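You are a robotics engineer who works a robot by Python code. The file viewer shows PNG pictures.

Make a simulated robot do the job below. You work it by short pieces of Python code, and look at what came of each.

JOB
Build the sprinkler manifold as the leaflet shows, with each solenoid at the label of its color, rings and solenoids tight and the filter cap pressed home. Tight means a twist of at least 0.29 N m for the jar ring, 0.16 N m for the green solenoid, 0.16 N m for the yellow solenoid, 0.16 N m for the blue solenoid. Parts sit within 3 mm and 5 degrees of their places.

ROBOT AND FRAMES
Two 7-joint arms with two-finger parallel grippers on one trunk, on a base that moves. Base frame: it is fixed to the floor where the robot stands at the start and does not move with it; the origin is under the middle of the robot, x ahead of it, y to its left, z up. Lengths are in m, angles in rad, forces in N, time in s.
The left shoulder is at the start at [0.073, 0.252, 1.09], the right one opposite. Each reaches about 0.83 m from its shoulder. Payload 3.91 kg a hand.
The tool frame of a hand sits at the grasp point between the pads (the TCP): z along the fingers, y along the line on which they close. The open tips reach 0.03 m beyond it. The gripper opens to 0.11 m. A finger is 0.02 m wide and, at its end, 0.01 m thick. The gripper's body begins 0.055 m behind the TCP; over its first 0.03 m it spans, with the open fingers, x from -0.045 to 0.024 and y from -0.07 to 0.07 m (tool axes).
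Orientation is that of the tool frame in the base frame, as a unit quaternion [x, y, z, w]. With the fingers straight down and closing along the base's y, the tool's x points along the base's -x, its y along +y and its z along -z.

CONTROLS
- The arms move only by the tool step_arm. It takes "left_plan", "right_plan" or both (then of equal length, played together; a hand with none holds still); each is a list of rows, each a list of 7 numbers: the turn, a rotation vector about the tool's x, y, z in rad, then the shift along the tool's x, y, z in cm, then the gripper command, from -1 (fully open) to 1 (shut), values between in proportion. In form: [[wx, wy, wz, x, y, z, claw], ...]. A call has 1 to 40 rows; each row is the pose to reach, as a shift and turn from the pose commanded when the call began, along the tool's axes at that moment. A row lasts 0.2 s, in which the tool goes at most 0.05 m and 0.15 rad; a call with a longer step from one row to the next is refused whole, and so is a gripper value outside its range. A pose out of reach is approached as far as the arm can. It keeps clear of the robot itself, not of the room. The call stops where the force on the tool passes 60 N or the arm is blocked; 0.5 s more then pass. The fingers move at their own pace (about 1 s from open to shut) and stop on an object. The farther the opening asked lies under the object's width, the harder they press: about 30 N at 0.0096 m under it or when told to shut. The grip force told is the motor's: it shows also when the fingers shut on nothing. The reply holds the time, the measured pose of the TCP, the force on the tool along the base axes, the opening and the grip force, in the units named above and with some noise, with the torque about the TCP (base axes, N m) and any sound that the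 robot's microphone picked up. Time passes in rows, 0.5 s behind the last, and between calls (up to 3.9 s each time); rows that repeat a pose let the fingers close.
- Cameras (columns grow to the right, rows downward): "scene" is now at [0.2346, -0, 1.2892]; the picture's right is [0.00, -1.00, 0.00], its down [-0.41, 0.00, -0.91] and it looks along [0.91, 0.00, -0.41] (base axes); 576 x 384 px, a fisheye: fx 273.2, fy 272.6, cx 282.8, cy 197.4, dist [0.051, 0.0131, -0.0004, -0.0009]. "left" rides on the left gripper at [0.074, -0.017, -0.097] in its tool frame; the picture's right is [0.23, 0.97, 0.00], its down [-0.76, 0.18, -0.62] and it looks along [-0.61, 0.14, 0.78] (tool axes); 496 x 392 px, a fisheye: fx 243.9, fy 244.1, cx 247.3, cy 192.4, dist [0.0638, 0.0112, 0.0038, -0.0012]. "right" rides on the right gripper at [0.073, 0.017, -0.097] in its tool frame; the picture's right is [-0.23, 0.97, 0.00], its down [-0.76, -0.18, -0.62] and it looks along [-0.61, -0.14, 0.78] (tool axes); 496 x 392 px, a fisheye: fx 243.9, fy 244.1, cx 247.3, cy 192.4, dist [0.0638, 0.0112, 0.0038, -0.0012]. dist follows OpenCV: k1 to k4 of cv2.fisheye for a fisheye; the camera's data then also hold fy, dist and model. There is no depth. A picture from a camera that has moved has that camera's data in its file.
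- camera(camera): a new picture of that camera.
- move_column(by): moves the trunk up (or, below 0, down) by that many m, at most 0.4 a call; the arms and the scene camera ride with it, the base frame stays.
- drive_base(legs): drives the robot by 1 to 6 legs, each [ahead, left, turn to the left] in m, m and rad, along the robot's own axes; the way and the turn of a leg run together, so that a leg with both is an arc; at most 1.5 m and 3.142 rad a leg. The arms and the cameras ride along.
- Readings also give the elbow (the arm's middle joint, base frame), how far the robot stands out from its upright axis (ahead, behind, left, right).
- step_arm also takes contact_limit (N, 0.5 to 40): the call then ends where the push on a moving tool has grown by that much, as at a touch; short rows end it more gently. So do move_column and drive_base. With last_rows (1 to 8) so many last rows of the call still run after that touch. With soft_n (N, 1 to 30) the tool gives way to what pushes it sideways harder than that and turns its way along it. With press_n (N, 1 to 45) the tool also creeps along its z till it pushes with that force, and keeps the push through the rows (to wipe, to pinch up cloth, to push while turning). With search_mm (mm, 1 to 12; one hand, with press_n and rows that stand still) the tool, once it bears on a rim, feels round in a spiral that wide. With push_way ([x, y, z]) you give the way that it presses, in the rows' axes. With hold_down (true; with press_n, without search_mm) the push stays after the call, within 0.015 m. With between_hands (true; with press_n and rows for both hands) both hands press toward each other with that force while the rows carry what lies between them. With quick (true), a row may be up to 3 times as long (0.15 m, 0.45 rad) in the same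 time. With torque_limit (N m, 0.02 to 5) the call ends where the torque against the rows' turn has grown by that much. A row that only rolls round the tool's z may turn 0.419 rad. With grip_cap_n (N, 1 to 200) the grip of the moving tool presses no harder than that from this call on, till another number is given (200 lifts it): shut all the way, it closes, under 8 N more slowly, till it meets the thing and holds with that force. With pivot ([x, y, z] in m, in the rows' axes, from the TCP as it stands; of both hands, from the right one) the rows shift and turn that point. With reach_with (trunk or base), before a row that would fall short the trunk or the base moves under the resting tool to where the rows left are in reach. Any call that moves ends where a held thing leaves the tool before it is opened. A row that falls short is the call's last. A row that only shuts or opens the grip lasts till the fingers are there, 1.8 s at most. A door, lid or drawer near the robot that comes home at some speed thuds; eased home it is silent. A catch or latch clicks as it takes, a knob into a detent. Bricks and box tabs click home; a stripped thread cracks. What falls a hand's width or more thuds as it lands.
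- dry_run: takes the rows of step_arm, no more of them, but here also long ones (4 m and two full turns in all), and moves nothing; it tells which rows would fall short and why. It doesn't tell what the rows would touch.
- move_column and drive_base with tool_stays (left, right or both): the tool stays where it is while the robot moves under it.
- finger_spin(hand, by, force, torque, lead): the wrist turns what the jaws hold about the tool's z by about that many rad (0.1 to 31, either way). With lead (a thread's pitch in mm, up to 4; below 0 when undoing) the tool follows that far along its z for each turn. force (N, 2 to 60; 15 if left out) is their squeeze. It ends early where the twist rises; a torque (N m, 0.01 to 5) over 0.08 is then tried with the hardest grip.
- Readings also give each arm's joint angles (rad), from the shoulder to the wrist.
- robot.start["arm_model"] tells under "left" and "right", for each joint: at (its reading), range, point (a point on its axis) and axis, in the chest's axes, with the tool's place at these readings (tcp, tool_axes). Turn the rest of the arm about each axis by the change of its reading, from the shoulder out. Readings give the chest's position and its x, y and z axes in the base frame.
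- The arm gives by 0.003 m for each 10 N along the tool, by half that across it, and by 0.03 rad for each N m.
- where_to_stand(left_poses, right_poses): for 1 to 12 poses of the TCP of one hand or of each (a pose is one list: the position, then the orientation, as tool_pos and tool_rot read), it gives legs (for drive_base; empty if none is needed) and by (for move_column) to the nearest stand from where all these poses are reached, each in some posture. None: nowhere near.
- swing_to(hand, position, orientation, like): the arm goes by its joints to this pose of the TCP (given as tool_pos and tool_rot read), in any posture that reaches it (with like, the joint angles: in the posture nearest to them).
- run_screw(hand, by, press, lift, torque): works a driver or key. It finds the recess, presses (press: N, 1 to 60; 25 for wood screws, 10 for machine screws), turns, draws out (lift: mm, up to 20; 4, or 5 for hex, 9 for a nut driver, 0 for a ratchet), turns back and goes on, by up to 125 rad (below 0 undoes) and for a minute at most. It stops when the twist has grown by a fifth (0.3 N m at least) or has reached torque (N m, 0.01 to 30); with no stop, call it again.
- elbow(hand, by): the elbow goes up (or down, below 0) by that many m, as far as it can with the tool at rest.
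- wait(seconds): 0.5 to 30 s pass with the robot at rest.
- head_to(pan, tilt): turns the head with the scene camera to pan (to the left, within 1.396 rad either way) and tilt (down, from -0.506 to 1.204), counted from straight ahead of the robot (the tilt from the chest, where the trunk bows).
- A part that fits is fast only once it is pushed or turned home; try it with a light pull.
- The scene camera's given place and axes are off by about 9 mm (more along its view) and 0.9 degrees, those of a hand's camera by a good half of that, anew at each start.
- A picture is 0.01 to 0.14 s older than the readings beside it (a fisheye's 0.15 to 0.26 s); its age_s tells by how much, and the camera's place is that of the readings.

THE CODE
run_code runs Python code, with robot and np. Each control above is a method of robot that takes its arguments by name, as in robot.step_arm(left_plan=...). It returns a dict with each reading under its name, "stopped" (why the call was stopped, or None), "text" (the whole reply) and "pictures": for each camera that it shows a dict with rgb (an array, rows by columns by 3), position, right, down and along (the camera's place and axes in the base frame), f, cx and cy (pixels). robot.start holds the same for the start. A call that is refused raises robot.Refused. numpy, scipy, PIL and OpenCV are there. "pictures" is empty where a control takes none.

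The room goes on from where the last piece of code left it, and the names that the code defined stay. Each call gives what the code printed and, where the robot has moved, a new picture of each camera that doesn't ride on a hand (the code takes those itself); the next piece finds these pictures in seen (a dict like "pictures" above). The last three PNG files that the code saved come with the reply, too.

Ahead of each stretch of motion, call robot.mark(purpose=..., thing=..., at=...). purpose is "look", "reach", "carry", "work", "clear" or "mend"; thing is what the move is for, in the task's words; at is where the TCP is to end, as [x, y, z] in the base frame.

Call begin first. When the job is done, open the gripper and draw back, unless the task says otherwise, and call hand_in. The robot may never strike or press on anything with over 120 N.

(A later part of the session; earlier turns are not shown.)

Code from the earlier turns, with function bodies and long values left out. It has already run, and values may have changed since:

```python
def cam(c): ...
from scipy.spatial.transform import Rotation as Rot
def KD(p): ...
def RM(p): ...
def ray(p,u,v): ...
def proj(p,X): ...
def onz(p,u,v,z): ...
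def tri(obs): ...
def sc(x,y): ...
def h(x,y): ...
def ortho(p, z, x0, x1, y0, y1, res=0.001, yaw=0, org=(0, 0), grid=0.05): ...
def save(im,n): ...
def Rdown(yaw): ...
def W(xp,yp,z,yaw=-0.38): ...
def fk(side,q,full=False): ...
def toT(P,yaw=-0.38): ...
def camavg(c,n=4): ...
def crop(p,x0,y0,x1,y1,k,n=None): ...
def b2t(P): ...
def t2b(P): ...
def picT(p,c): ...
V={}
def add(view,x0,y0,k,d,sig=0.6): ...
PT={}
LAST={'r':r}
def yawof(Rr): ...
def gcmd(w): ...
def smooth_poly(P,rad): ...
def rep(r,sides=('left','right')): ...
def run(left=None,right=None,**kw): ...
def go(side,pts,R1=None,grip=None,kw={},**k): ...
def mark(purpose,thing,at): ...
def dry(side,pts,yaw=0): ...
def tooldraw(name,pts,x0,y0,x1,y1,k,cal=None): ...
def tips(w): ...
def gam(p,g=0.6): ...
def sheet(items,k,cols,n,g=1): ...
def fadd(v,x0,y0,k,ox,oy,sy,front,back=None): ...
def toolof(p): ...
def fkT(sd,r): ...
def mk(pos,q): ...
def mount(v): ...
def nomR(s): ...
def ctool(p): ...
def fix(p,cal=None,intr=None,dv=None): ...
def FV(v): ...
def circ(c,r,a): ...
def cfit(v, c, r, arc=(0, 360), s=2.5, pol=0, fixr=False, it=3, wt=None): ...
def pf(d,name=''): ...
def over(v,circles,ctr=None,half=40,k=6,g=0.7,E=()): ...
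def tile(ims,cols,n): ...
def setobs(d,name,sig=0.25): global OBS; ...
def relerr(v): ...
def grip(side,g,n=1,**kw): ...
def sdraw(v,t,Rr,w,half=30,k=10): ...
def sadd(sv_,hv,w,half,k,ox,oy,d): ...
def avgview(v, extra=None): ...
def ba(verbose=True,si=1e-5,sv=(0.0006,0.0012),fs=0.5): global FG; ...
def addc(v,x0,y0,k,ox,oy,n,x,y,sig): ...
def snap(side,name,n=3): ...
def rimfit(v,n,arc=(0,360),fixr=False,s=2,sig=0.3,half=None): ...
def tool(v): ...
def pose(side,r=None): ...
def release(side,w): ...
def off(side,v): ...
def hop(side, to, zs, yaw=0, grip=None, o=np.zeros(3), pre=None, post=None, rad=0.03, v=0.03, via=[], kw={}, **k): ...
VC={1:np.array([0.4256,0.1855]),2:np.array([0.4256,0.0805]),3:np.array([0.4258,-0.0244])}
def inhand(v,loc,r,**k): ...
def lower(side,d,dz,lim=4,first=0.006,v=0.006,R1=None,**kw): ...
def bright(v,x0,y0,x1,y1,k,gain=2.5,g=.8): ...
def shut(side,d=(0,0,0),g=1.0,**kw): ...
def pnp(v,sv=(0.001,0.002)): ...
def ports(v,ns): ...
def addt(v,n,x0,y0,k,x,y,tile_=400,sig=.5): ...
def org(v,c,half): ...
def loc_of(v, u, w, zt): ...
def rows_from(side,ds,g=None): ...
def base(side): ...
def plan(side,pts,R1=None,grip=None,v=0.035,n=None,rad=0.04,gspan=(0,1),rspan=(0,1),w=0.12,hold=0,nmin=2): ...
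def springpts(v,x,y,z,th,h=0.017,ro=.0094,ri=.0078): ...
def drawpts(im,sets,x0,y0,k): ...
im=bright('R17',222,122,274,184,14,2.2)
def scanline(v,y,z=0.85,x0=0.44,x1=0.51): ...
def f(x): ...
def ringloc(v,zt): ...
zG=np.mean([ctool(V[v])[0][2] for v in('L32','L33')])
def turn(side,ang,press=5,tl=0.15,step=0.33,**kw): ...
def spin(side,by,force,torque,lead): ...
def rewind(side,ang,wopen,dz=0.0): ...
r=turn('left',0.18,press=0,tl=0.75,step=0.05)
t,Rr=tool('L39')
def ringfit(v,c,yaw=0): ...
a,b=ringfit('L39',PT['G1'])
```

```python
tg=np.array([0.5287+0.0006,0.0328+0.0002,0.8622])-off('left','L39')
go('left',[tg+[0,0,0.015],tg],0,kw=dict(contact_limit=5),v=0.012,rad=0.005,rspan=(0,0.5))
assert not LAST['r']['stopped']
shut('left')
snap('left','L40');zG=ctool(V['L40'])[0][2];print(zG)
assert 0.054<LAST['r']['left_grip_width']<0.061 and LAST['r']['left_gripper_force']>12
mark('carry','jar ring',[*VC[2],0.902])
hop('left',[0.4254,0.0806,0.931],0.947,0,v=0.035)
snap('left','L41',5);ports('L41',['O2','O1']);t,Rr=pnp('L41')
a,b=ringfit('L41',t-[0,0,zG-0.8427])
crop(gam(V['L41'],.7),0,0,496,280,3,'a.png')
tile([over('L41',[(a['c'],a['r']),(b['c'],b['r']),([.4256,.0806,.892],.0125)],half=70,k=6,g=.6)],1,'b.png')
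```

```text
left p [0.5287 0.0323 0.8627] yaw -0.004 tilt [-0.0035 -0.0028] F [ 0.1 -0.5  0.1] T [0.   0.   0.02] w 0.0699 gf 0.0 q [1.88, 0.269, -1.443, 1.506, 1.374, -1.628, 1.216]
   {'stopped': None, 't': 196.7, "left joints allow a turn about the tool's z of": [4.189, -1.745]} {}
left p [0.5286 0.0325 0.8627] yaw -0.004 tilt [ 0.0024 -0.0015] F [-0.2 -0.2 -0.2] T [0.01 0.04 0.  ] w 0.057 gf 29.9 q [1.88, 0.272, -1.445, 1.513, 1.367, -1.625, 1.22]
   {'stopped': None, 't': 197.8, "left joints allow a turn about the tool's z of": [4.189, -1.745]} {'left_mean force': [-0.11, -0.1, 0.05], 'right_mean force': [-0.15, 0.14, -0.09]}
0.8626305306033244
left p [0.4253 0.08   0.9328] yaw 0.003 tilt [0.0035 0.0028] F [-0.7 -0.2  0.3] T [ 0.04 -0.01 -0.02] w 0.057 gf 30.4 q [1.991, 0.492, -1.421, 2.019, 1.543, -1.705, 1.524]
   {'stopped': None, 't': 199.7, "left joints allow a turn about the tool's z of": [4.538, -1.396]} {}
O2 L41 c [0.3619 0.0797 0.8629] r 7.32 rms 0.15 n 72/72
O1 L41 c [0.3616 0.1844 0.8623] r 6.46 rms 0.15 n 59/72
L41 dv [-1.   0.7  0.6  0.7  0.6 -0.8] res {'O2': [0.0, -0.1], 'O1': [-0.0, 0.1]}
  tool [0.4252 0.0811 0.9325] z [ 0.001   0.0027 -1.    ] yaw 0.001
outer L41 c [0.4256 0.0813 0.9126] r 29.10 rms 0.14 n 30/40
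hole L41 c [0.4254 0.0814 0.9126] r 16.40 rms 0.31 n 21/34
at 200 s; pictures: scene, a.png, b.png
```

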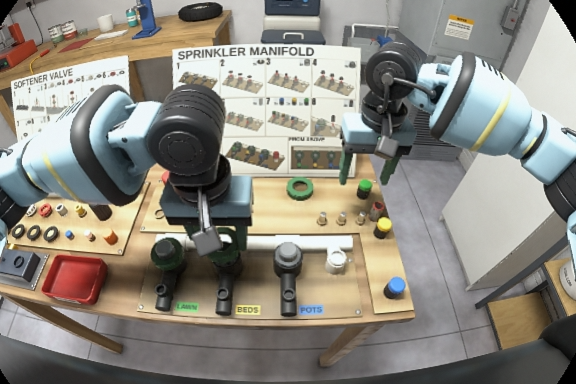

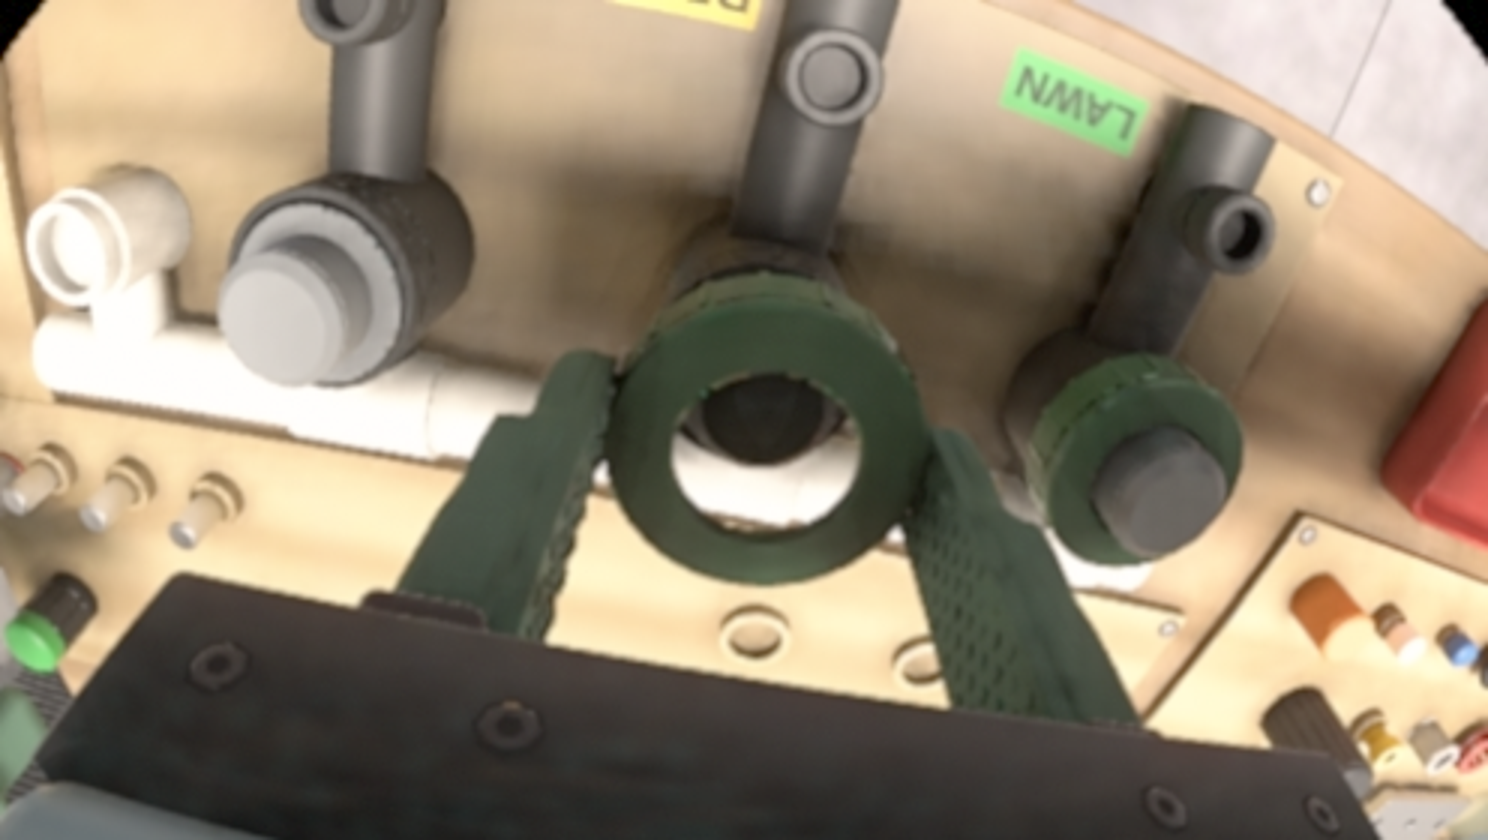

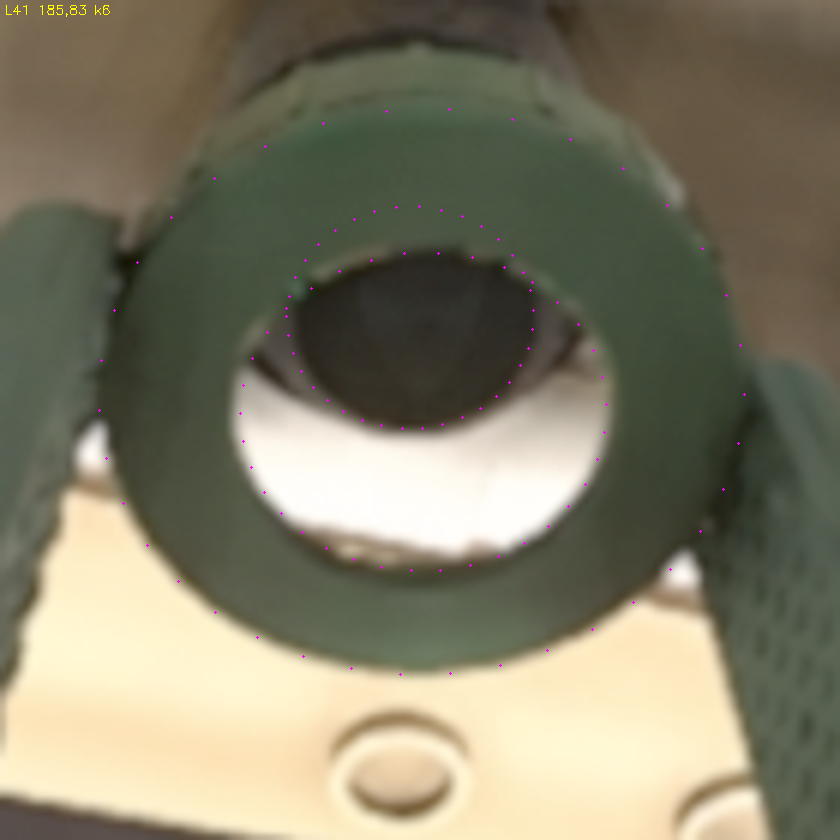

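```python
lower('left',(0.0007,-0.0003),0.038,lim=4,v=0.006,R1=0)
snap('left','L42',3);ports('L42',['O2']);t,Rr=pnp('L42');zb=t[2]-zG+0.8285;print('ring bottom',zb)
tile([bright('L35',185,75,330,215,5,1.8),bright('L42',185,75,330,215,5,1.8)],2,'b.png')
if zb<0.869:
    mark('work','jar ring',[*VC[2],0.8945])
    r=turn('left',4.25,press=5,tl=0.2,step=0.38)
```

```text
left p [0.4268 0.0804 0.9013] yaw 0.003 tilt [0.0035 0.0028] F [ 0.  -0.1  0.7] T [ 0.04  0.04 -0.02] w 0.057 gf 29.9 q [1.937, 0.497, -1.456, 2.018, 1.473, -1.669, 1.513]
   {'stopped': "stopped in row 8 (left hand): the force on the tool changed by as much as was asked; the commanded pose now lies on the row's line, as far along as the tool got", 't': 202.0, "left joints allow a turn about the tool's z of": [4.363, -1.571], 'stopped in row 8 (left hand)': "the force on the tool changed by as much as was asked; the commanded pose now lies on the row's line, as far along as the tool got"} {}
O2 L42 c [0.3607 0.0808 0.8629] r 7.48 rms 0.14 n 72/72
L42 dv [ 0.  -0.2 -0.  -0.1 -0.   0. ] res {'O2': [-0.0, -0.0]}
  tool [0.4264 0.0805 0.9015] z [ 0.0022  0.0023 -1.    ] yaw 0.003
ring bottom 0.8673628500247912
left p [0.4259 0.0802 0.8996] yaw 2.034 tilt [-0.0024  0.0051] F [-1.5  3.6  2.8] T [ 0.03 -0.01  0.01] w 0.057 gf 29.8 q [1.962, 0.497, -1.485, 2.014, 1.489, -1.646, -2.74]
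   {'stopped': None, 't': 205.5, "left joints allow a turn about the tool's z of": [0.175, -5.76]} {}
at 206 s; pictures: scene, b.png
```

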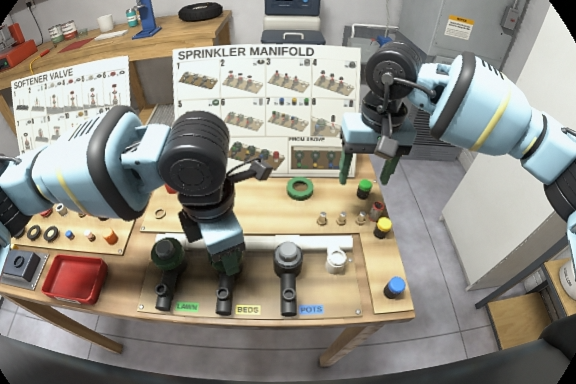

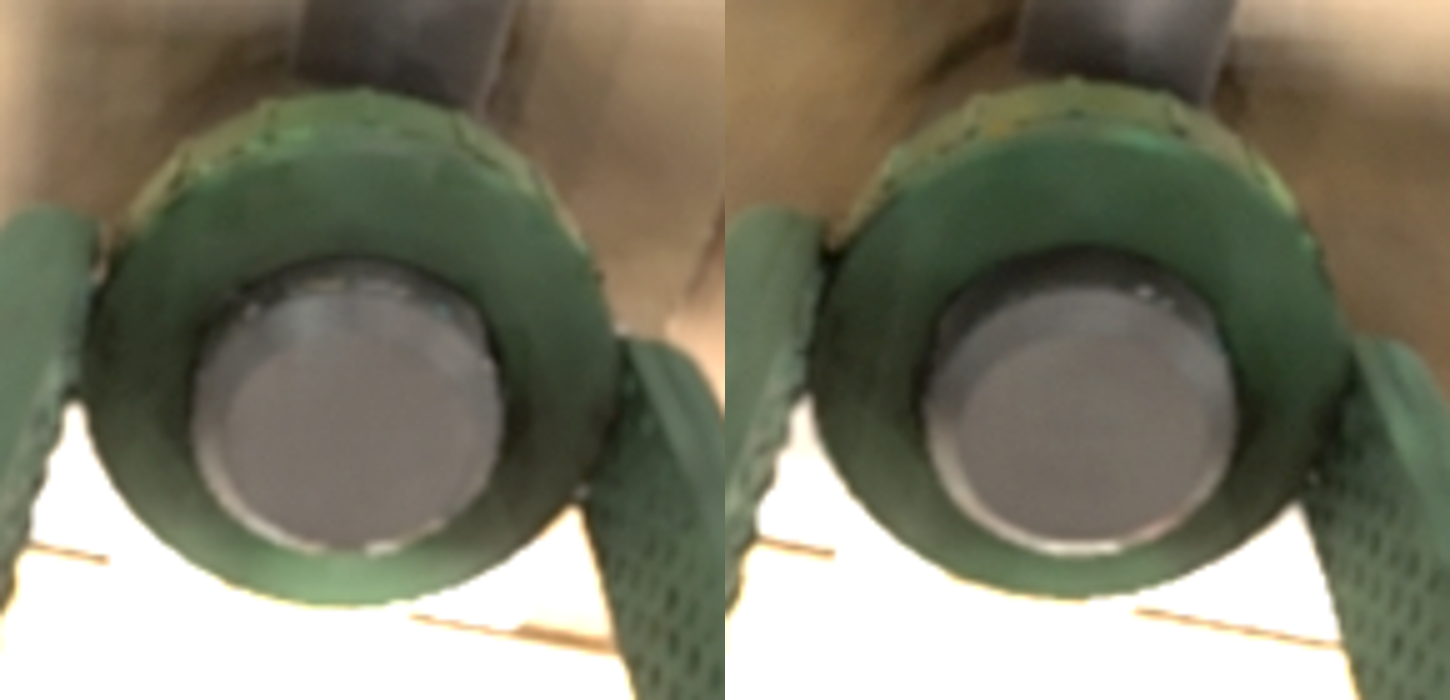

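```python
def strokes(side,wopen,tl,nmax=3,ang=5.45,press=3,step=0.38):
    for i in range(nmax):
        rewind(side,ang,wopen,dz=-0.0004)
        r=turn(side,ang,press=press,tl=tl,step=step)
        if r['stopped']: return r
    return r
r=strokes('left',0.067,0.22)
```

```text
left p [0.4269 0.0799 0.8994] yaw 1.203 tilt [-0.0057 -0.0002] F [-3.2  1.5 -0.2] T [-0.   -0.04  0.03] w 0.0564 gf 29.6 q [1.822, 0.478, -1.328, 2.014, 1.415, -1.777, 2.697]
   {'stopped': None, 't': 210.7, "left joints allow a turn about the tool's z of": [5.585, -0.349]} {}
left p [0.4268 0.0801 0.8969] yaw 2.034 tilt [0.0025 0.0012] F [ 0.4 -0.7  3. ] T [0.   0.04 0.04] w 0.0564 gf 30.0 q [1.925, 0.497, -1.447, 2.018, 1.464, -1.674, -2.74]
   {'stopped': None, 't': 214.9, "left joints allow a turn about the tool's z of": [0.175, -5.76]} {}
left p [0.426  0.0806 0.8964] yaw 1.203 tilt [-0.007  -0.0016] F [-2.4  0.1  0. ] T [ 0.   -0.03 -0.01] w 0.0565 gf 30.5 q [1.813, 0.48, -1.332, 2.014, 1.407, -1.773, 2.695]
   {'stopped': None, 't': 219.7, "left joints allow a turn about the tool's z of": [5.585, -0.349]} {}
left p [0.4262 0.0798 0.8949] yaw 2.034 tilt [-0.0024  0.0051] F [-2.   0.1  2.2] T [-0.05  0.04  0.07] w 0.0563 gf 29.3 q [1.925, 0.494, -1.459, 2.011, 1.464, -1.669, -2.742]
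   {'stopped': None, 't': 223.8, "left joints allow a turn about the tool's z of": [0.175, -5.76]} {}
left p [0.4262 0.0799 0.8946] yaw 1.201 tilt [-0.007  -0.0016] F [-3.2  0.4 -0.8] T [ 0.05 -0.09  0.03] w 0.0571 gf 29.9 q [1.796, 0.478, -1.325, 2.011, 1.395, -1.777, 2.686]
   {'stopped': None, 't': 228.6, "left joints allow a turn about the tool's z of": [5.585, -0.349]} {}
left p [0.4258 0.0811 0.8936] yaw -2.646 tilt [-0.0009 -0.0027] F [-0.9  1.3  0.4] T [ 0.08  0.   -0.19] w 0.0571 gf 29.7 q [1.887, 0.497, -1.428, 2.018, 1.438, -1.684, -1.145]
   {'stopped': 'stopped in row 12 (left hand): the torque grew by the amount asked; the commanded pose is now the measured one', 't': 232.1, "left joints allow a turn about the tool's z of": [1.745, -4.189], 'stopped in row 12 (left hand)': 'the torque grew by the amount asked; the commanded pose is now the measured one'} {}
at 232 s; pictures: scene
```

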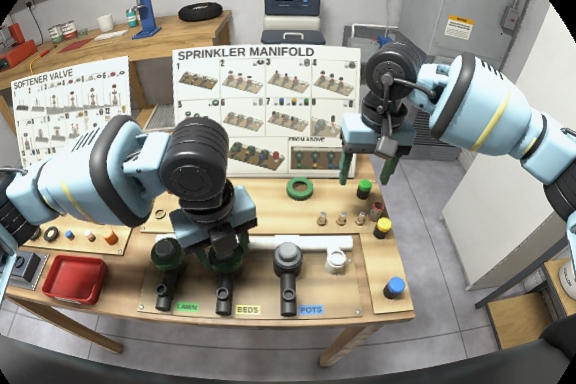

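```python
r=turn('left',0.28,press=0,tl=0.75,step=0.06)
```

```text
left p [0.4258 0.0812 0.8936] yaw -2.900 tilt [-0.005  -0.0039] F [-3.  -0.5  0.7] T [ 0.04 -0.    0.35] w 0.0571 gf 30.0 q [1.89, 0.497, -1.433, 2.012, 1.445, -1.681, -1.401]
   {'stopped': None, 't': 234.6, "left joints allow a turn about the tool's z of": [1.571, -4.363]} {}
at 235 s; pictures: scene
```

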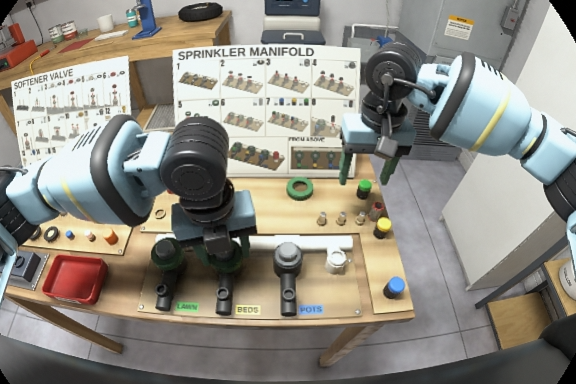

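```python
r=turn('left',0.24,press=0,tl=0.4,step=0.06)
```

```text
left p [0.4262 0.0811 0.8936] yaw 3.140 tilt [-0.0035 -0.0028] F [2.4 0.1 0.3] T [ 0.03 -0.07  0.51] w 0.0571 gf 29.8 q [1.895, 0.497, -1.438, 2.016, 1.445, -1.677, -1.642]
   {'stopped': None, 't': 236.6, "left joints allow a turn about the tool's z of": [1.222, -4.712]} {}
at 237 s; pictures: scene
```

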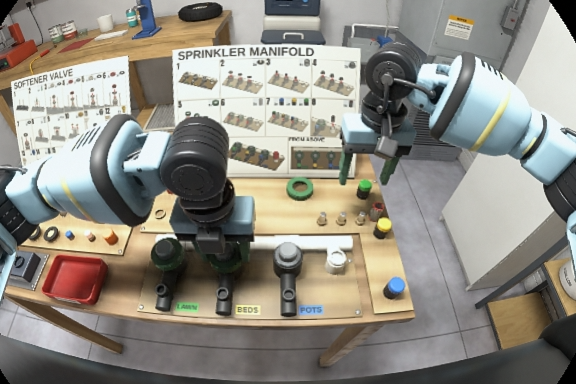

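```python
def unroll(side,rows,yaw1,rspan=(0.12,0.9)):
    # replace the rows' turns by a roll that ends at yaw1 without passing the wrist's stop
    p0,R0_=base(side);q7=LAST['r'][side+'_joint angles'][6];mid={'left':1.3,'right':-1.7}[side]
    y0=yawof(R0_);c=[yaw1-y0+k*2*np.pi for k in(-1,0,1)];dy=min(c,key=lambda d:abs(q7+d-(mid+yaw1)))
    tilt=(R0_.inv()*Rdown(y0)).as_rotvec();n=len(rows);t=np.arange(1,n+1)/n
    f=np.clip((t-rspan[0])/(rspan[1]-rspan[0]),0,1);f=0.6*f+0.4*f*f*(3-2*f)
    out=[]
    for row,fi,ti in zip(rows,f,t):
        rv=(Rot.from_rotvec(tilt*ti)*Rot.from_rotvec([0,0,-dy*fi])).as_rotvec();out.append([*map(float,rv),*row[3:]])
    return out,dy
mark('clear','jar ring',pose('left')[0]);release('left',0.070)
mark('reach','jar ring',[*PT['G3'][:2],0.862])
p0,_=pose('left');n=29
lp=plan('left',[[p0[0],p0[1],0.95],[0.52,0.17,0.955]],None,gcmd(0.03),n=n,gspan=(.45,1),rad=.025)
lp,dy=unroll('left',lp,0,(0,1));print(dy,np.abs(np.diff([x[2] for x in lp])).max())
rp=plan('right',[[0.61,-0.0554,0.94],[0.61,-0.0554,0.888]],0,gcmd(0.07),n=n,rad=.03)
print(robot.dry_run(left_plan=lp,right_plan=rp)['text'])
```

```text
left p [0.4252 0.0811 0.8935] yaw 3.126 tilt [-0.0035 -0.0028] F [ 0.1 -0.2 -0.4] T [0.02 0.03 0.01] w 0.0703 gf 0.0 q [1.895, 0.497, -1.44, 2.018, 1.445, -1.677, -1.653]
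   {'stopped': None, 't': 237.2, "left joints allow a turn about the tool's z of": [1.222, -4.712]} {'left_mean force': [0.91, -0.68, 0.18], 'right_mean force': [0.05, 0.11, -0.02]}
3.1573486331305896 6.213444601060306
left hand would fall short: row 29 (row 29: joint 7 at its end (1 is at the shoulder); short by 0.0 m and 2.182 rad; another posture of the arm reaches the last pose; with reach_with the robot looks for a place from which the rows are in reach)
at 237 s; pictures: scene
```

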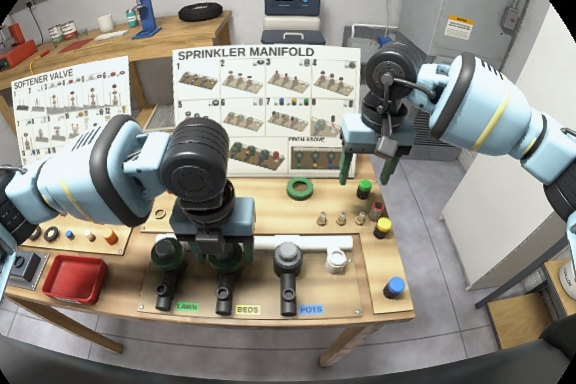

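```python
def unroll(side,rows,yaw1,rspan=(0.0,1.0)):
    p0,R0_=base(side);q7=LAST['r'][side+'_joint angles'][6];mid={'left':1.3,'right':-1.7}[side]
    y0=yawof(R0_);c=[yaw1-y0+k*2*np.pi for k in(-1,0,1)];dy=min(c,key=lambda d:abs(q7+d-(mid+yaw1)))
    tilt=(R0_.inv()*Rdown(y0)).as_rotvec();n=len(rows);t=np.arange(1,n+1)/n
    f=np.clip((t-rspan[0])/(rspan[1]-rspan[0]),0,1);f=0.7*f+0.3*f*f*(3-2*f)
    out=[]
    for row,fi,ti in zip(rows,f,t):
        rv=(Rot.from_rotvec(tilt*ti)*Rot.from_rotvec([0,0,-dy*fi])).as_rotvec()
        if abs(dy*fi)>2 and rv[2]*(-dy)<0: rv=rv*(1-2*np.pi/np.linalg.norm(rv))
        out.append([*map(float,rv),*row[3:]])
    return out,dy
n=26
lp=plan('left',[[p0[0],p0[1],0.95],[0.52,0.17,0.955]],None,gcmd(0.03),n=n,gspan=(.45,1),rad=.025)
lp,dy=unroll('left',lp,0);print(dy,np.abs(np.diff([x[2] for x in lp])).max())
rp=plan('right',[[0.61,-0.0554,0.94],[0.61,-0.0554,0.888]],0,gcmd(0.07),n=n,rad=.03)
txt=robot.dry_run(left_plan=lp,right_plan=rp)['text'];print(txt)
if 'short' not in txt:
    run(lp,rp)
    snap('right','R26');t,Rr=tool('R26');print(t)
    a,b=ringfit('R26',PT['G3'])
    tile([over('R26',[(a['c'],a['r']),(b['c'],b['r'])],half=65,k=6,g=.6,E=[a['E'],b['E']])],1,'a.png')
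```

```text
3.1573486331305896 0.13954381752425404
every row is in reach
left p [0.5218 0.1681 0.9543] yaw 0.001 tilt [ 0.0004 -0.002 ] F [ 0.6 -1.  -0.7] T [-0.03 -0.05  0.01] w 0.0307 gf 0.1 q [1.951, 0.627, -1.295, 1.749, 1.501, -1.785, 1.101]
right p [ 0.6096 -0.0558  0.8866] yaw 0.005 tilt [-0.0011 -0.0043] F [0.  0.7 0.1] T [-0.01 -0.    0.01] w 0.0694 gf 0.1 q [2.009, 0.187, -1.55, 1.126, -1.639, 1.552, -2.206]
   {'stopped': None, 't': 243.3, "left joints allow a turn about the tool's z of": [4.014, -1.92], "right joints allow a turn about the tool's z of": [5.236, -0.698]} {}
[ 0.6107 -0.0554  0.8863]
outer R26 c [ 0.6101 -0.0558  0.8427] r 29.10 rms 0.29 n 29/40
hole R26 c [ 0.6099 -0.0557  0.8427] r 16.40 rms 0.17 n 30/34
at 243 s; pictures: scene, a.png
```

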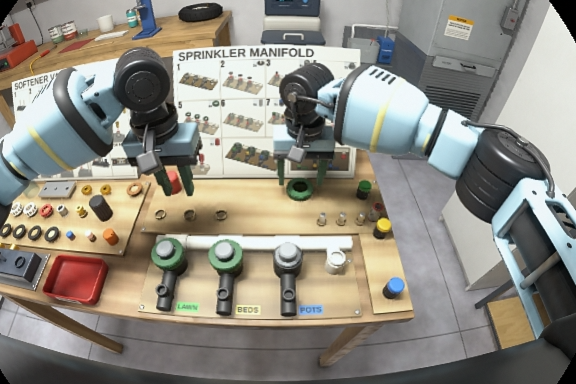

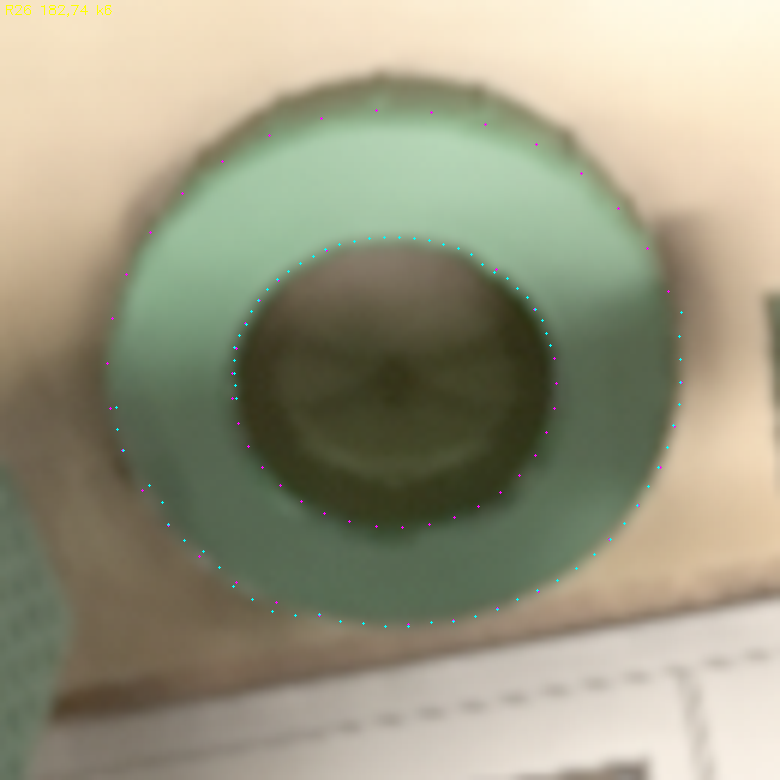

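```python
print(pose('right'), pose('left'))
tg=np.array([0.6100,-0.0555,0.8622])-off('right','R26')
print(tg)
mark('reach','third jar ring',tg)
r=go('right',[tg+[0,0,.015],tg],0,kw=dict(contact_limit=5),v=.012,rad=.005,rspan=(0,.5))
```

```text
(array([ 0.6096, -0.0558,  0.8866]), Rotation.from_matrix(array([[-1.    , -0.0046, -0.0011],
                            [-0.0046,  1.    , -0.0043],
                            [ 0.0011, -0.0043, -1.    ]]))) (array([0.5218, 0.1681, 0.9543]), Rotation.from_matrix(array([[-1.    , -0.0007,  0.0004],
                            [-0.0007,  1.    , -0.002 ],
                            [-0.0004, -0.002 , -1.    ]])))
[ 0.6089 -0.0559  0.8625]
right p [ 0.6076 -0.0566  0.8622] yaw -0.006 tilt [-0.0013  0.0059] F [0.8 0.2 0. ] T [-0.01  0.06  0.01] w 0.0694 gf 0.0 q [1.97, 0.19, -1.562, 1.126, -1.658, 1.511, -2.199]
   {'stopped': None, 't': 244.7, "right joints allow a turn about the tool's z of": [5.236, -0.698]} {}
at 245 s; pictures: scene
```

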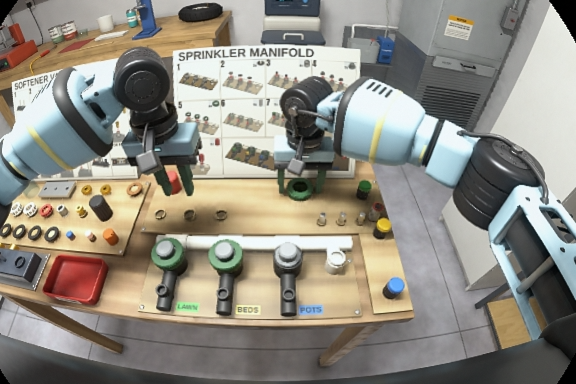

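```python
r=shut('right',grip_cap_n=200)
snap('right','R27')
print(ctool(V['R27']))
import inspect
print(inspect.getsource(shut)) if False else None
crop(gam(V['R27'],.7),0,0,496,392,2,'a.png')
```

```text
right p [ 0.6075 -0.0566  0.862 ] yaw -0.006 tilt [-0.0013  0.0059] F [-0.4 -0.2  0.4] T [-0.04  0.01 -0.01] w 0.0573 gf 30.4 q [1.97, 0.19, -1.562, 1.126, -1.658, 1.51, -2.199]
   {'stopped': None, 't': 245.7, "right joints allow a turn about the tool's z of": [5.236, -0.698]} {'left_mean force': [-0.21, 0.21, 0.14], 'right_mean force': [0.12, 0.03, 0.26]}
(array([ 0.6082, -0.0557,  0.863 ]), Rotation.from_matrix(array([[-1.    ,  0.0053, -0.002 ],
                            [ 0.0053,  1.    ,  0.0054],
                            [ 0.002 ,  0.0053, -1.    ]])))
at 246 s; pictures: scene, a.png
```

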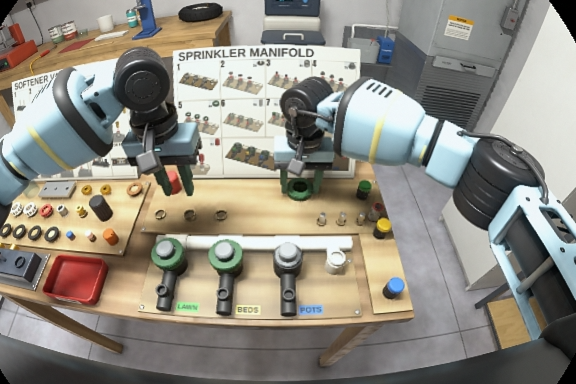

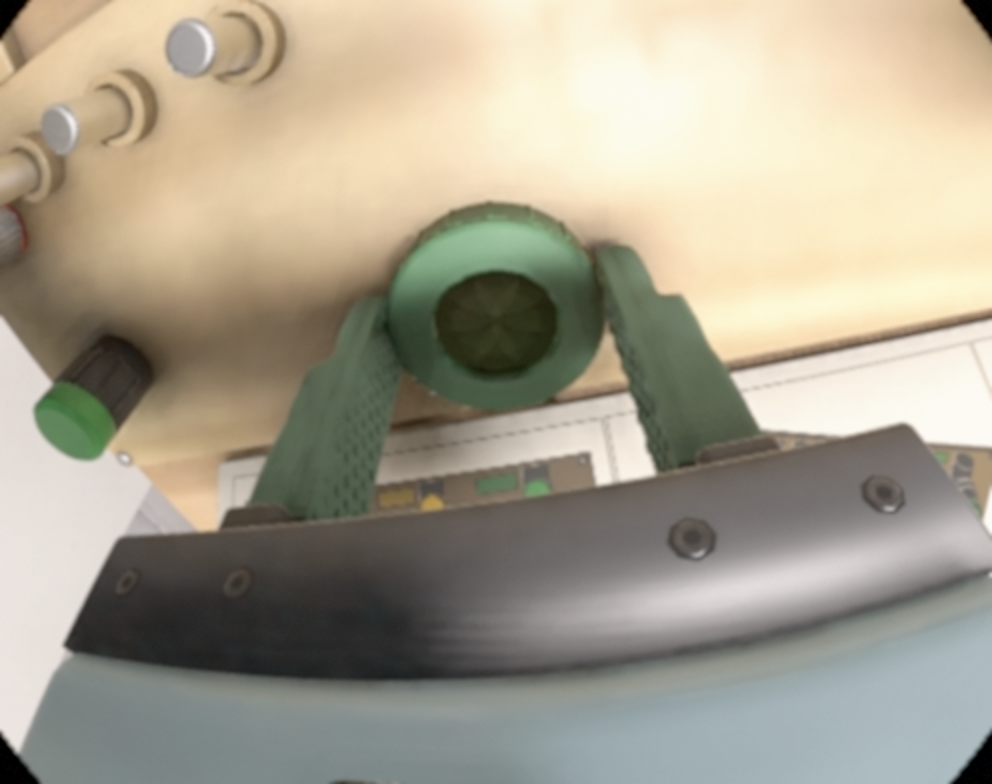

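```python
zG=0.8625
mark('carry','third jar ring',[0.4257,-0.0244,0.9015])
r=hop('right',[0.4245,-0.0244,0.931],0.947,0,v=.035)
snap('right','R28')
print(ports('R28',['O3']))
print(pnp('R28'))
t=ctool(V['R28'])[0]; print(t, off('right','R28'))
print(ringfit('R28',t-[0,0,zG-0.8427]))
```

```text
right p [ 0.4273 -0.0254  0.932 ] yaw 0.003 tilt [-0.003  -0.0048] F [-0.2  0.7 -0.1] T [-0.   -0.02 -0.01] w 0.0573 gf 30.1 q [2.072, 0.326, -1.518, 1.899, -1.559, 1.625, -1.573]
   {'stopped': None, 't': 248.3, "right joints allow a turn about the tool's z of": [4.538, -1.396]} {}
O3 R28 c [ 0.3612 -0.0248  0.8628] r 7.26 rms 0.00 n 72/72
None
R28 dv [-0.5  0.1 -0.   0.1  0.3 -0. ] res {'O3': [0.0, -0.0]}
  tool [ 0.4268 -0.0247  0.9321] z [-0.004  -0.0048 -1.    ] yaw 0.003
(array([ 0.4268, -0.0247,  0.9321]), Rotation.from_matrix(array([[-1.    , -0.0035, -0.004 ],
                            [-0.0035,  1.    , -0.0048],
                            [ 0.0041, -0.0048, -1.    ]])))
[ 0.4273 -0.0248  0.9321] [-0.0005  0.0008  0.0001]
outer R28 c [ 0.4286 -0.0252  0.9123] r 29.10 rms 0.14 n 32/40
hole R28 c [ 0.4286 -0.0252  0.9123] r 16.40 rms 0.33 n 19/34
({'v': 'R28', 'c': array([ 0.4286, -0.0252,  0.9123]), 'r': 0.0291, 'uv': array([247.5843, 163.3063]), 'rms': 0.13708178456879633, 'n': 32, 'N': 40, 'E': array([[202.5907, 183.7695],
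       [205.3087, 186.7274],
       [208.1362, 189.6103],
       [211.3271, 192.1192],
       [214.4969, 194.7208],
       [218.1289, 196.6628],
       [221.7736, 198.6133],
       [225.6413, 200.1249],
       [229.5854, 201.4655],
       [233.6473, 202.4424],
       [237.6922, 203.6414],
       [241.9227, 203.6792],
       [246.0956, 204.3382],
       [250.3054, 204.1239],
       [254.4867, 203.7356],
       [258.6885, 203.4695],
       [262.7787, 202.5346],
       [266.7774, 201.3323],
       [270.7725, 200.146 ],
       [274.4981, 198.3245],
       [278.1516, 196.4308],
       [281.5811, 194.2021],
       [284.9313, 191.8944],
       [288.0112, 189.2676],
       [290.8536, 186.4147],
       [293.3557, 183.2867],
       [295.6482, 180.0257],
       [297.7233, 176.6253],
       [299.5705, 173.077 ],
       [300.7908, 169.2607],
       [301.6331, 165.3365],
       [301.7818, 161.3064]])}, {'v': 'R28', 'c': array([ 0.4286, -0.0252,  0.9123]), 'r': 0.0164, 'uv': array([247.6351, 163.3169]), 'rms': 0.32954331680494364, 'n': 19, 'N': 34, 'E': array([[273.7295, 146.1316],
       [271.1763, 144.9368],
       [269.5202, 142.8636],
       [267.3297, 141.3056],
       [265.0259, 139.8376],
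       [262.5218, 138.6424],
       [259.999 , 137.3678],
       [257.3576, 136.194 ],
       [254.5046, 135.6205],
       [251.5823, 135.4758],
       [248.6767, 135.3662],
       [245.7777, 135.4886],
       [242.913 , 135.8408],
       [240.0251, 136.0269],
       [237.307 , 136.925 ],
       [234.644 , 137.8416],
       [232.2363, 139.2302],
       [229.8088, 140.4437],
       [228.0059, 142.4847],
       [223.6367, 145.2726],
       [221.8402, 147.0631],
       [219.5633, 148.5693],
       [218.5862, 150.9128],
       [217.5964, 153.1715],
       [216.4656, 155.3834],
       [216.1594, 157.8001],
       [216.1092, 160.1903],
       [216.1062, 162.5455],
       [216.4422, 164.8615]])})
at 248 s; pictures: scene
```

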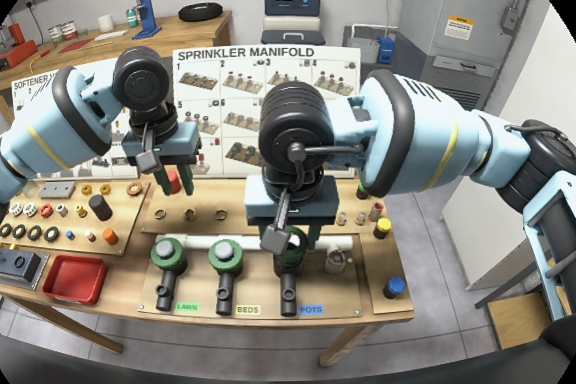

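```python
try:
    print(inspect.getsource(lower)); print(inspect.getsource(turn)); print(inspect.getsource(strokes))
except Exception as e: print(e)
im=over('R28',[(np.array([0.4286,-0.0252,0.9123]),0.0291),(np.array([0.4257,-0.0244,0.871]),0.0245),(np.array([0.3607,-0.0244,0.8625]),0.0097)],110,4,.7)
print(type(im))
tile([im],1,'a.png')
```

```text
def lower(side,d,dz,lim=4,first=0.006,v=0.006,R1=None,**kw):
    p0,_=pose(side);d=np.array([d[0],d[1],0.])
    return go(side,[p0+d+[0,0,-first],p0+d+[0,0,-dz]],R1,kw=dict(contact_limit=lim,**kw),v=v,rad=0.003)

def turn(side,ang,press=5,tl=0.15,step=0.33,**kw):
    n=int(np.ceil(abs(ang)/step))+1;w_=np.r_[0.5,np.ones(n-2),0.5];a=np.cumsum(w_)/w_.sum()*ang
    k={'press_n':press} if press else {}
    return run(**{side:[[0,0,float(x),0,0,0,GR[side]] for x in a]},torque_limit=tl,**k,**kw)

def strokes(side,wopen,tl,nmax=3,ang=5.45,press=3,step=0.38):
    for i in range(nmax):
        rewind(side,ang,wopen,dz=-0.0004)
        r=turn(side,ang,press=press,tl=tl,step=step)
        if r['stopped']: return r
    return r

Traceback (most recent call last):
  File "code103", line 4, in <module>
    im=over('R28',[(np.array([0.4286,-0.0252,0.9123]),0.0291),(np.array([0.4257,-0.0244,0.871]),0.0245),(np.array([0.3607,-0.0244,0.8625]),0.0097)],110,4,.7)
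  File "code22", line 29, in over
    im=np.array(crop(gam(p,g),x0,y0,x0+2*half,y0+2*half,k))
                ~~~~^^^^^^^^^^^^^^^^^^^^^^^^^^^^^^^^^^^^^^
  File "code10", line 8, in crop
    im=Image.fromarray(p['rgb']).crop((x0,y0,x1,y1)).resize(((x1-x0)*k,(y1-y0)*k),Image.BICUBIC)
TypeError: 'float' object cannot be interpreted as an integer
at 248 s; pictures: none, as the robot has not moved
```

```python
im=over('R28',[(np.array([0.4286,-0.0252,0.9123]),0.0291),(np.array([0.4286,-0.0252,0.9123]),0.0164),(np.array([0.3607,-0.0244,0.8625]),0.0097),(np.array([0.3606,0.0806,0.8625]),0.0097)],ctr=np.array([0.40,-0.0252,0.90]),half=130,k=4)
tile([im],1,'a.png')
```

```text
at 248 s; pictures: a.png
```

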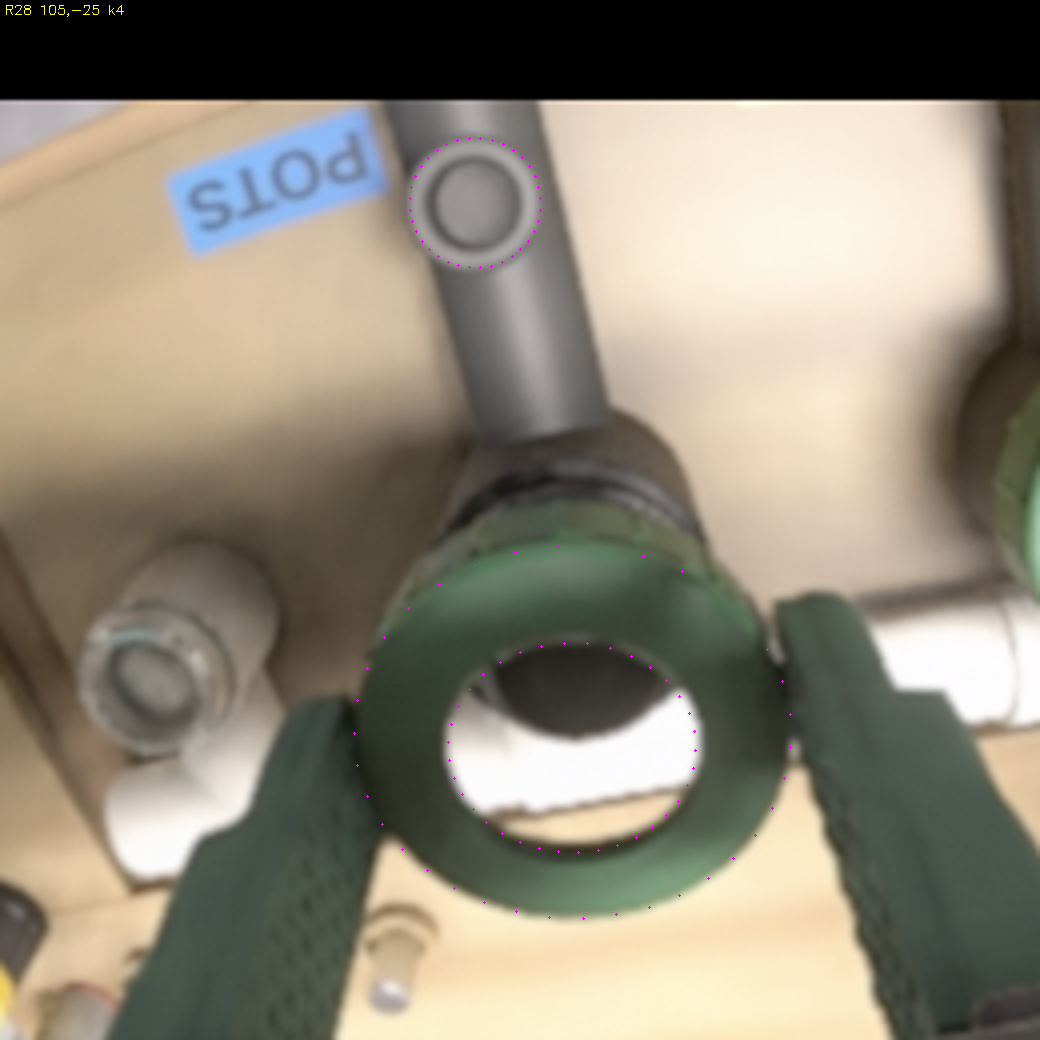

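```python
r=lower('right',(-0.0028,0.0012),0.038,lim=4,R1=0)
p=pose('right')[0]; print('ring bottom',p[2]-zG+0.8285)
```

```text
right p [ 0.4236 -0.0224  0.9128] yaw 0.001 tilt [0.0015 0.0024] F [ 0.2 -0.4  0.6] T [ 0.01 -0.    0.02] w 0.0573 gf 30.0 q [2.039, 0.325, -1.543, 1.911, -1.606, 1.597, -1.555]
   {'stopped': "stopped in row 7 (right hand): the force on the tool changed by as much as was asked; the commanded pose now lies on the row's line, as far along as the tool got", 't': 250.2, "right joints allow a turn about the tool's z of": [4.538, -1.396], 'stopped in row 7 (right hand)': "the force on the tool changed by as much as was asked; the commanded pose now lies on the row's line, as far along as the tool got"} {}
ring bottom 0.8787999999999999
at 250 s; pictures: scene
```

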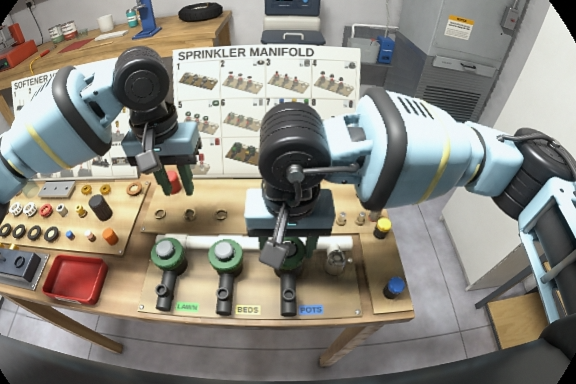

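```python
snap('right','R29')
ports('R29',['O3']); pnp('R29')
t=ctool(V['R29'])[0]; print(t, off('right','R29'))
a,b=ringfit('R29',t-[0,0,zG-0.8427])
im=over('R29',[(a['c'],0.0291),(a['c'],0.0164),(np.array([0.3607,-0.0244,0.8625]),0.0097),(np.array([0.4257,-0.0244,0.892]),0.013)],ctr=np.array([0.41,-0.0252,0.89]),half=110,k=5)
tile([im],1,'a.png')
```

```text
O3 R29 c [ 0.36   -0.0242  0.8628] r 7.37 rms 0.15 n 72/72
R29 dv [ 0.6 -0.4  0.1 -0.2 -0.3  0. ] res {'O3': [-0.0, 0.0]}
  tool [ 0.4242 -0.0223  0.9125] z [ 0.0029  0.0018 -1.    ] yaw 0.000
[ 0.4235 -0.0219  0.9124] [ 0.0006  0.0001 -0.0003]
outer R29 c [ 0.4267 -0.0228  0.8926] r 29.10 rms 0.23 n 28/40
hole R29 c [ 0.4259 -0.0225  0.8926] r 16.40 rms 0.29 n 21/34
at 250 s; pictures: a.png
```

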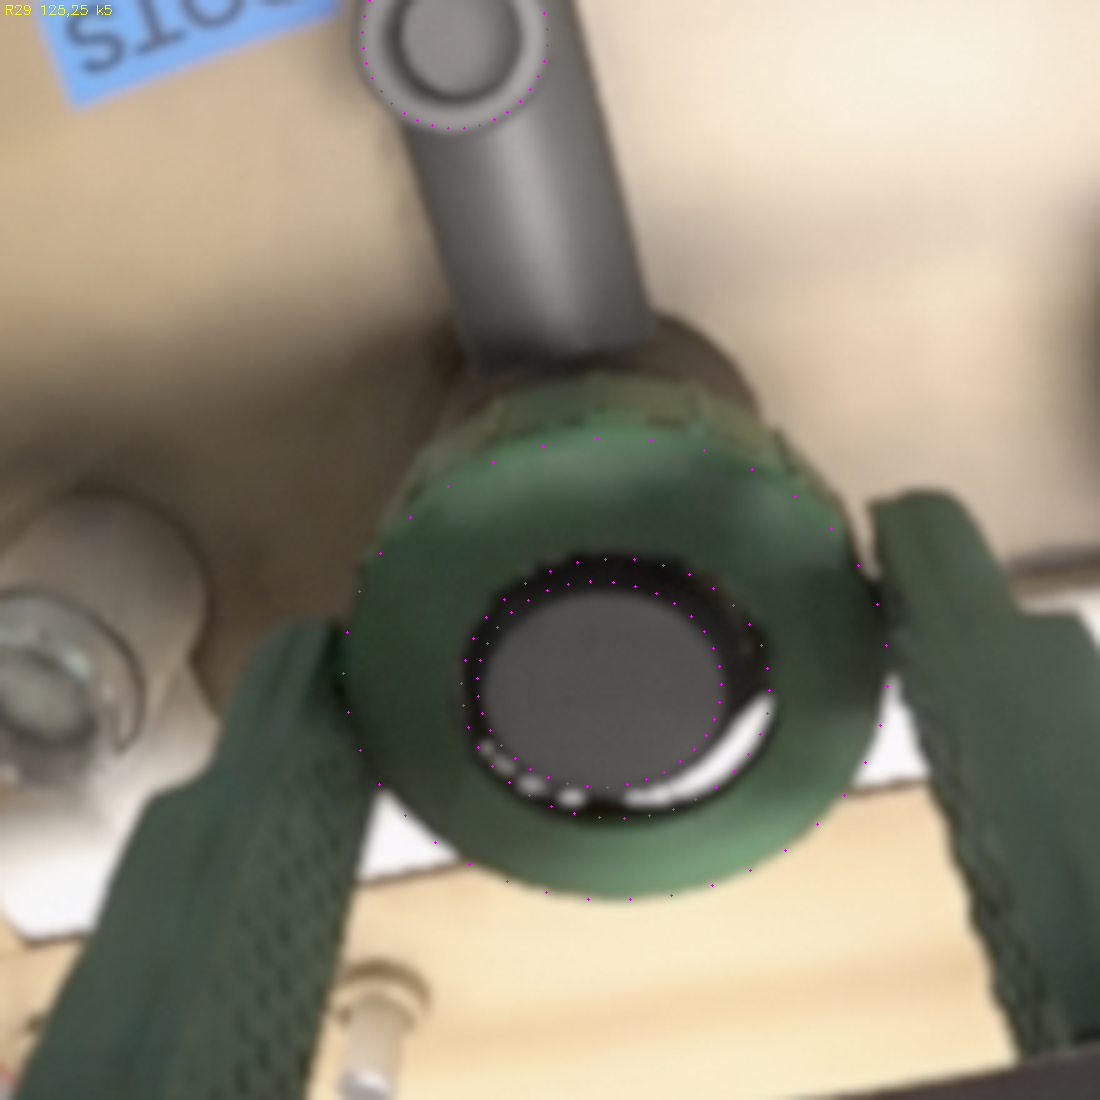

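```python
d=np.array([-0.0006,-0.0017,0])
r=run(right=rows_from('right',[d*.6+[0,0,.0003],d,d+[0,0,-.003],d+[0,0,-.007],d+[0,0,-.011],d+[0,0,-.015],d+[0,0,-.018]]),contact_limit=4)
p=pose('right')[0]; print('ring bottom',p[2]-zG+0.8285)
```

```text
right p [ 0.4219 -0.023   0.911 ] yaw 0.001 tilt [0.0015 0.0024] F [-0.1 -0.5  0.8] T [ 0.04  0.06 -0.02] w 0.0573 gf 29.6 q [2.037, 0.328, -1.545, 1.918, -1.609, 1.595, -1.553]
   {'stopped': "stopped in row 5 (right hand): the force on the tool changed by as much as was asked; the commanded pose now lies on the row's line, as far along as the tool got", 't': 251.7, "right joints allow a turn about the tool's z of": [4.538, -1.396], 'stopped in row 5 (right hand)': "the force on the tool changed by as much as was asked; the commanded pose now lies on the row's line, as far along as the tool got"} {}
ring bottom 0.877
at 252 s; pictures: scene
```

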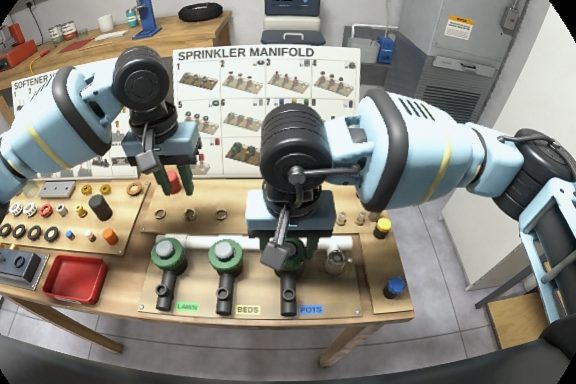

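```python
snap('right','R30')
ports('R30',['O3']); pnp('R30')
t=ctool(V['R30'])[0]; print(t, off('right','R30'))
a,b=ringfit('R30',t-[0,0,zG-0.8427])
im=over('R30',[(a['c'],0.0291),(a['c'],0.0164),(np.array([0.3607,-0.0244,0.8625]),0.0097),(np.array([0.4257,-0.0244,0.892]),0.013)],ctr=np.array([0.41,-0.0252,0.89]),half=110,k=5,g=.55)
tile([im],1,'a.png')
snap('scene','S9')
crop(gam(V['S9'],.7),200,200,380,330,7,'b.png')
```

```text
O3 R30 c [ 0.36   -0.0244  0.8628] r 7.33 rms 0.15 n 72/72
R30 dv [ 0.7 -0.1  0.  -0.1 -0.4  0. ] res {'O3': [0.0, 0.0]}
  tool [ 0.4229 -0.0236  0.9105] z [ 0.0016  0.0019 -1.    ] yaw -0.001
[ 0.4222 -0.0235  0.9104] [ 0.001  -0.0006 -0.0005]
outer R30 c [ 0.4253 -0.0241  0.8906] r 29.10 rms 0.15 n 30/40
hole R30 c [ 0.4245 -0.0238  0.8906] r 16.40 rms 0.43 n 18/34
at 252 s; pictures: a.png, b.png
```

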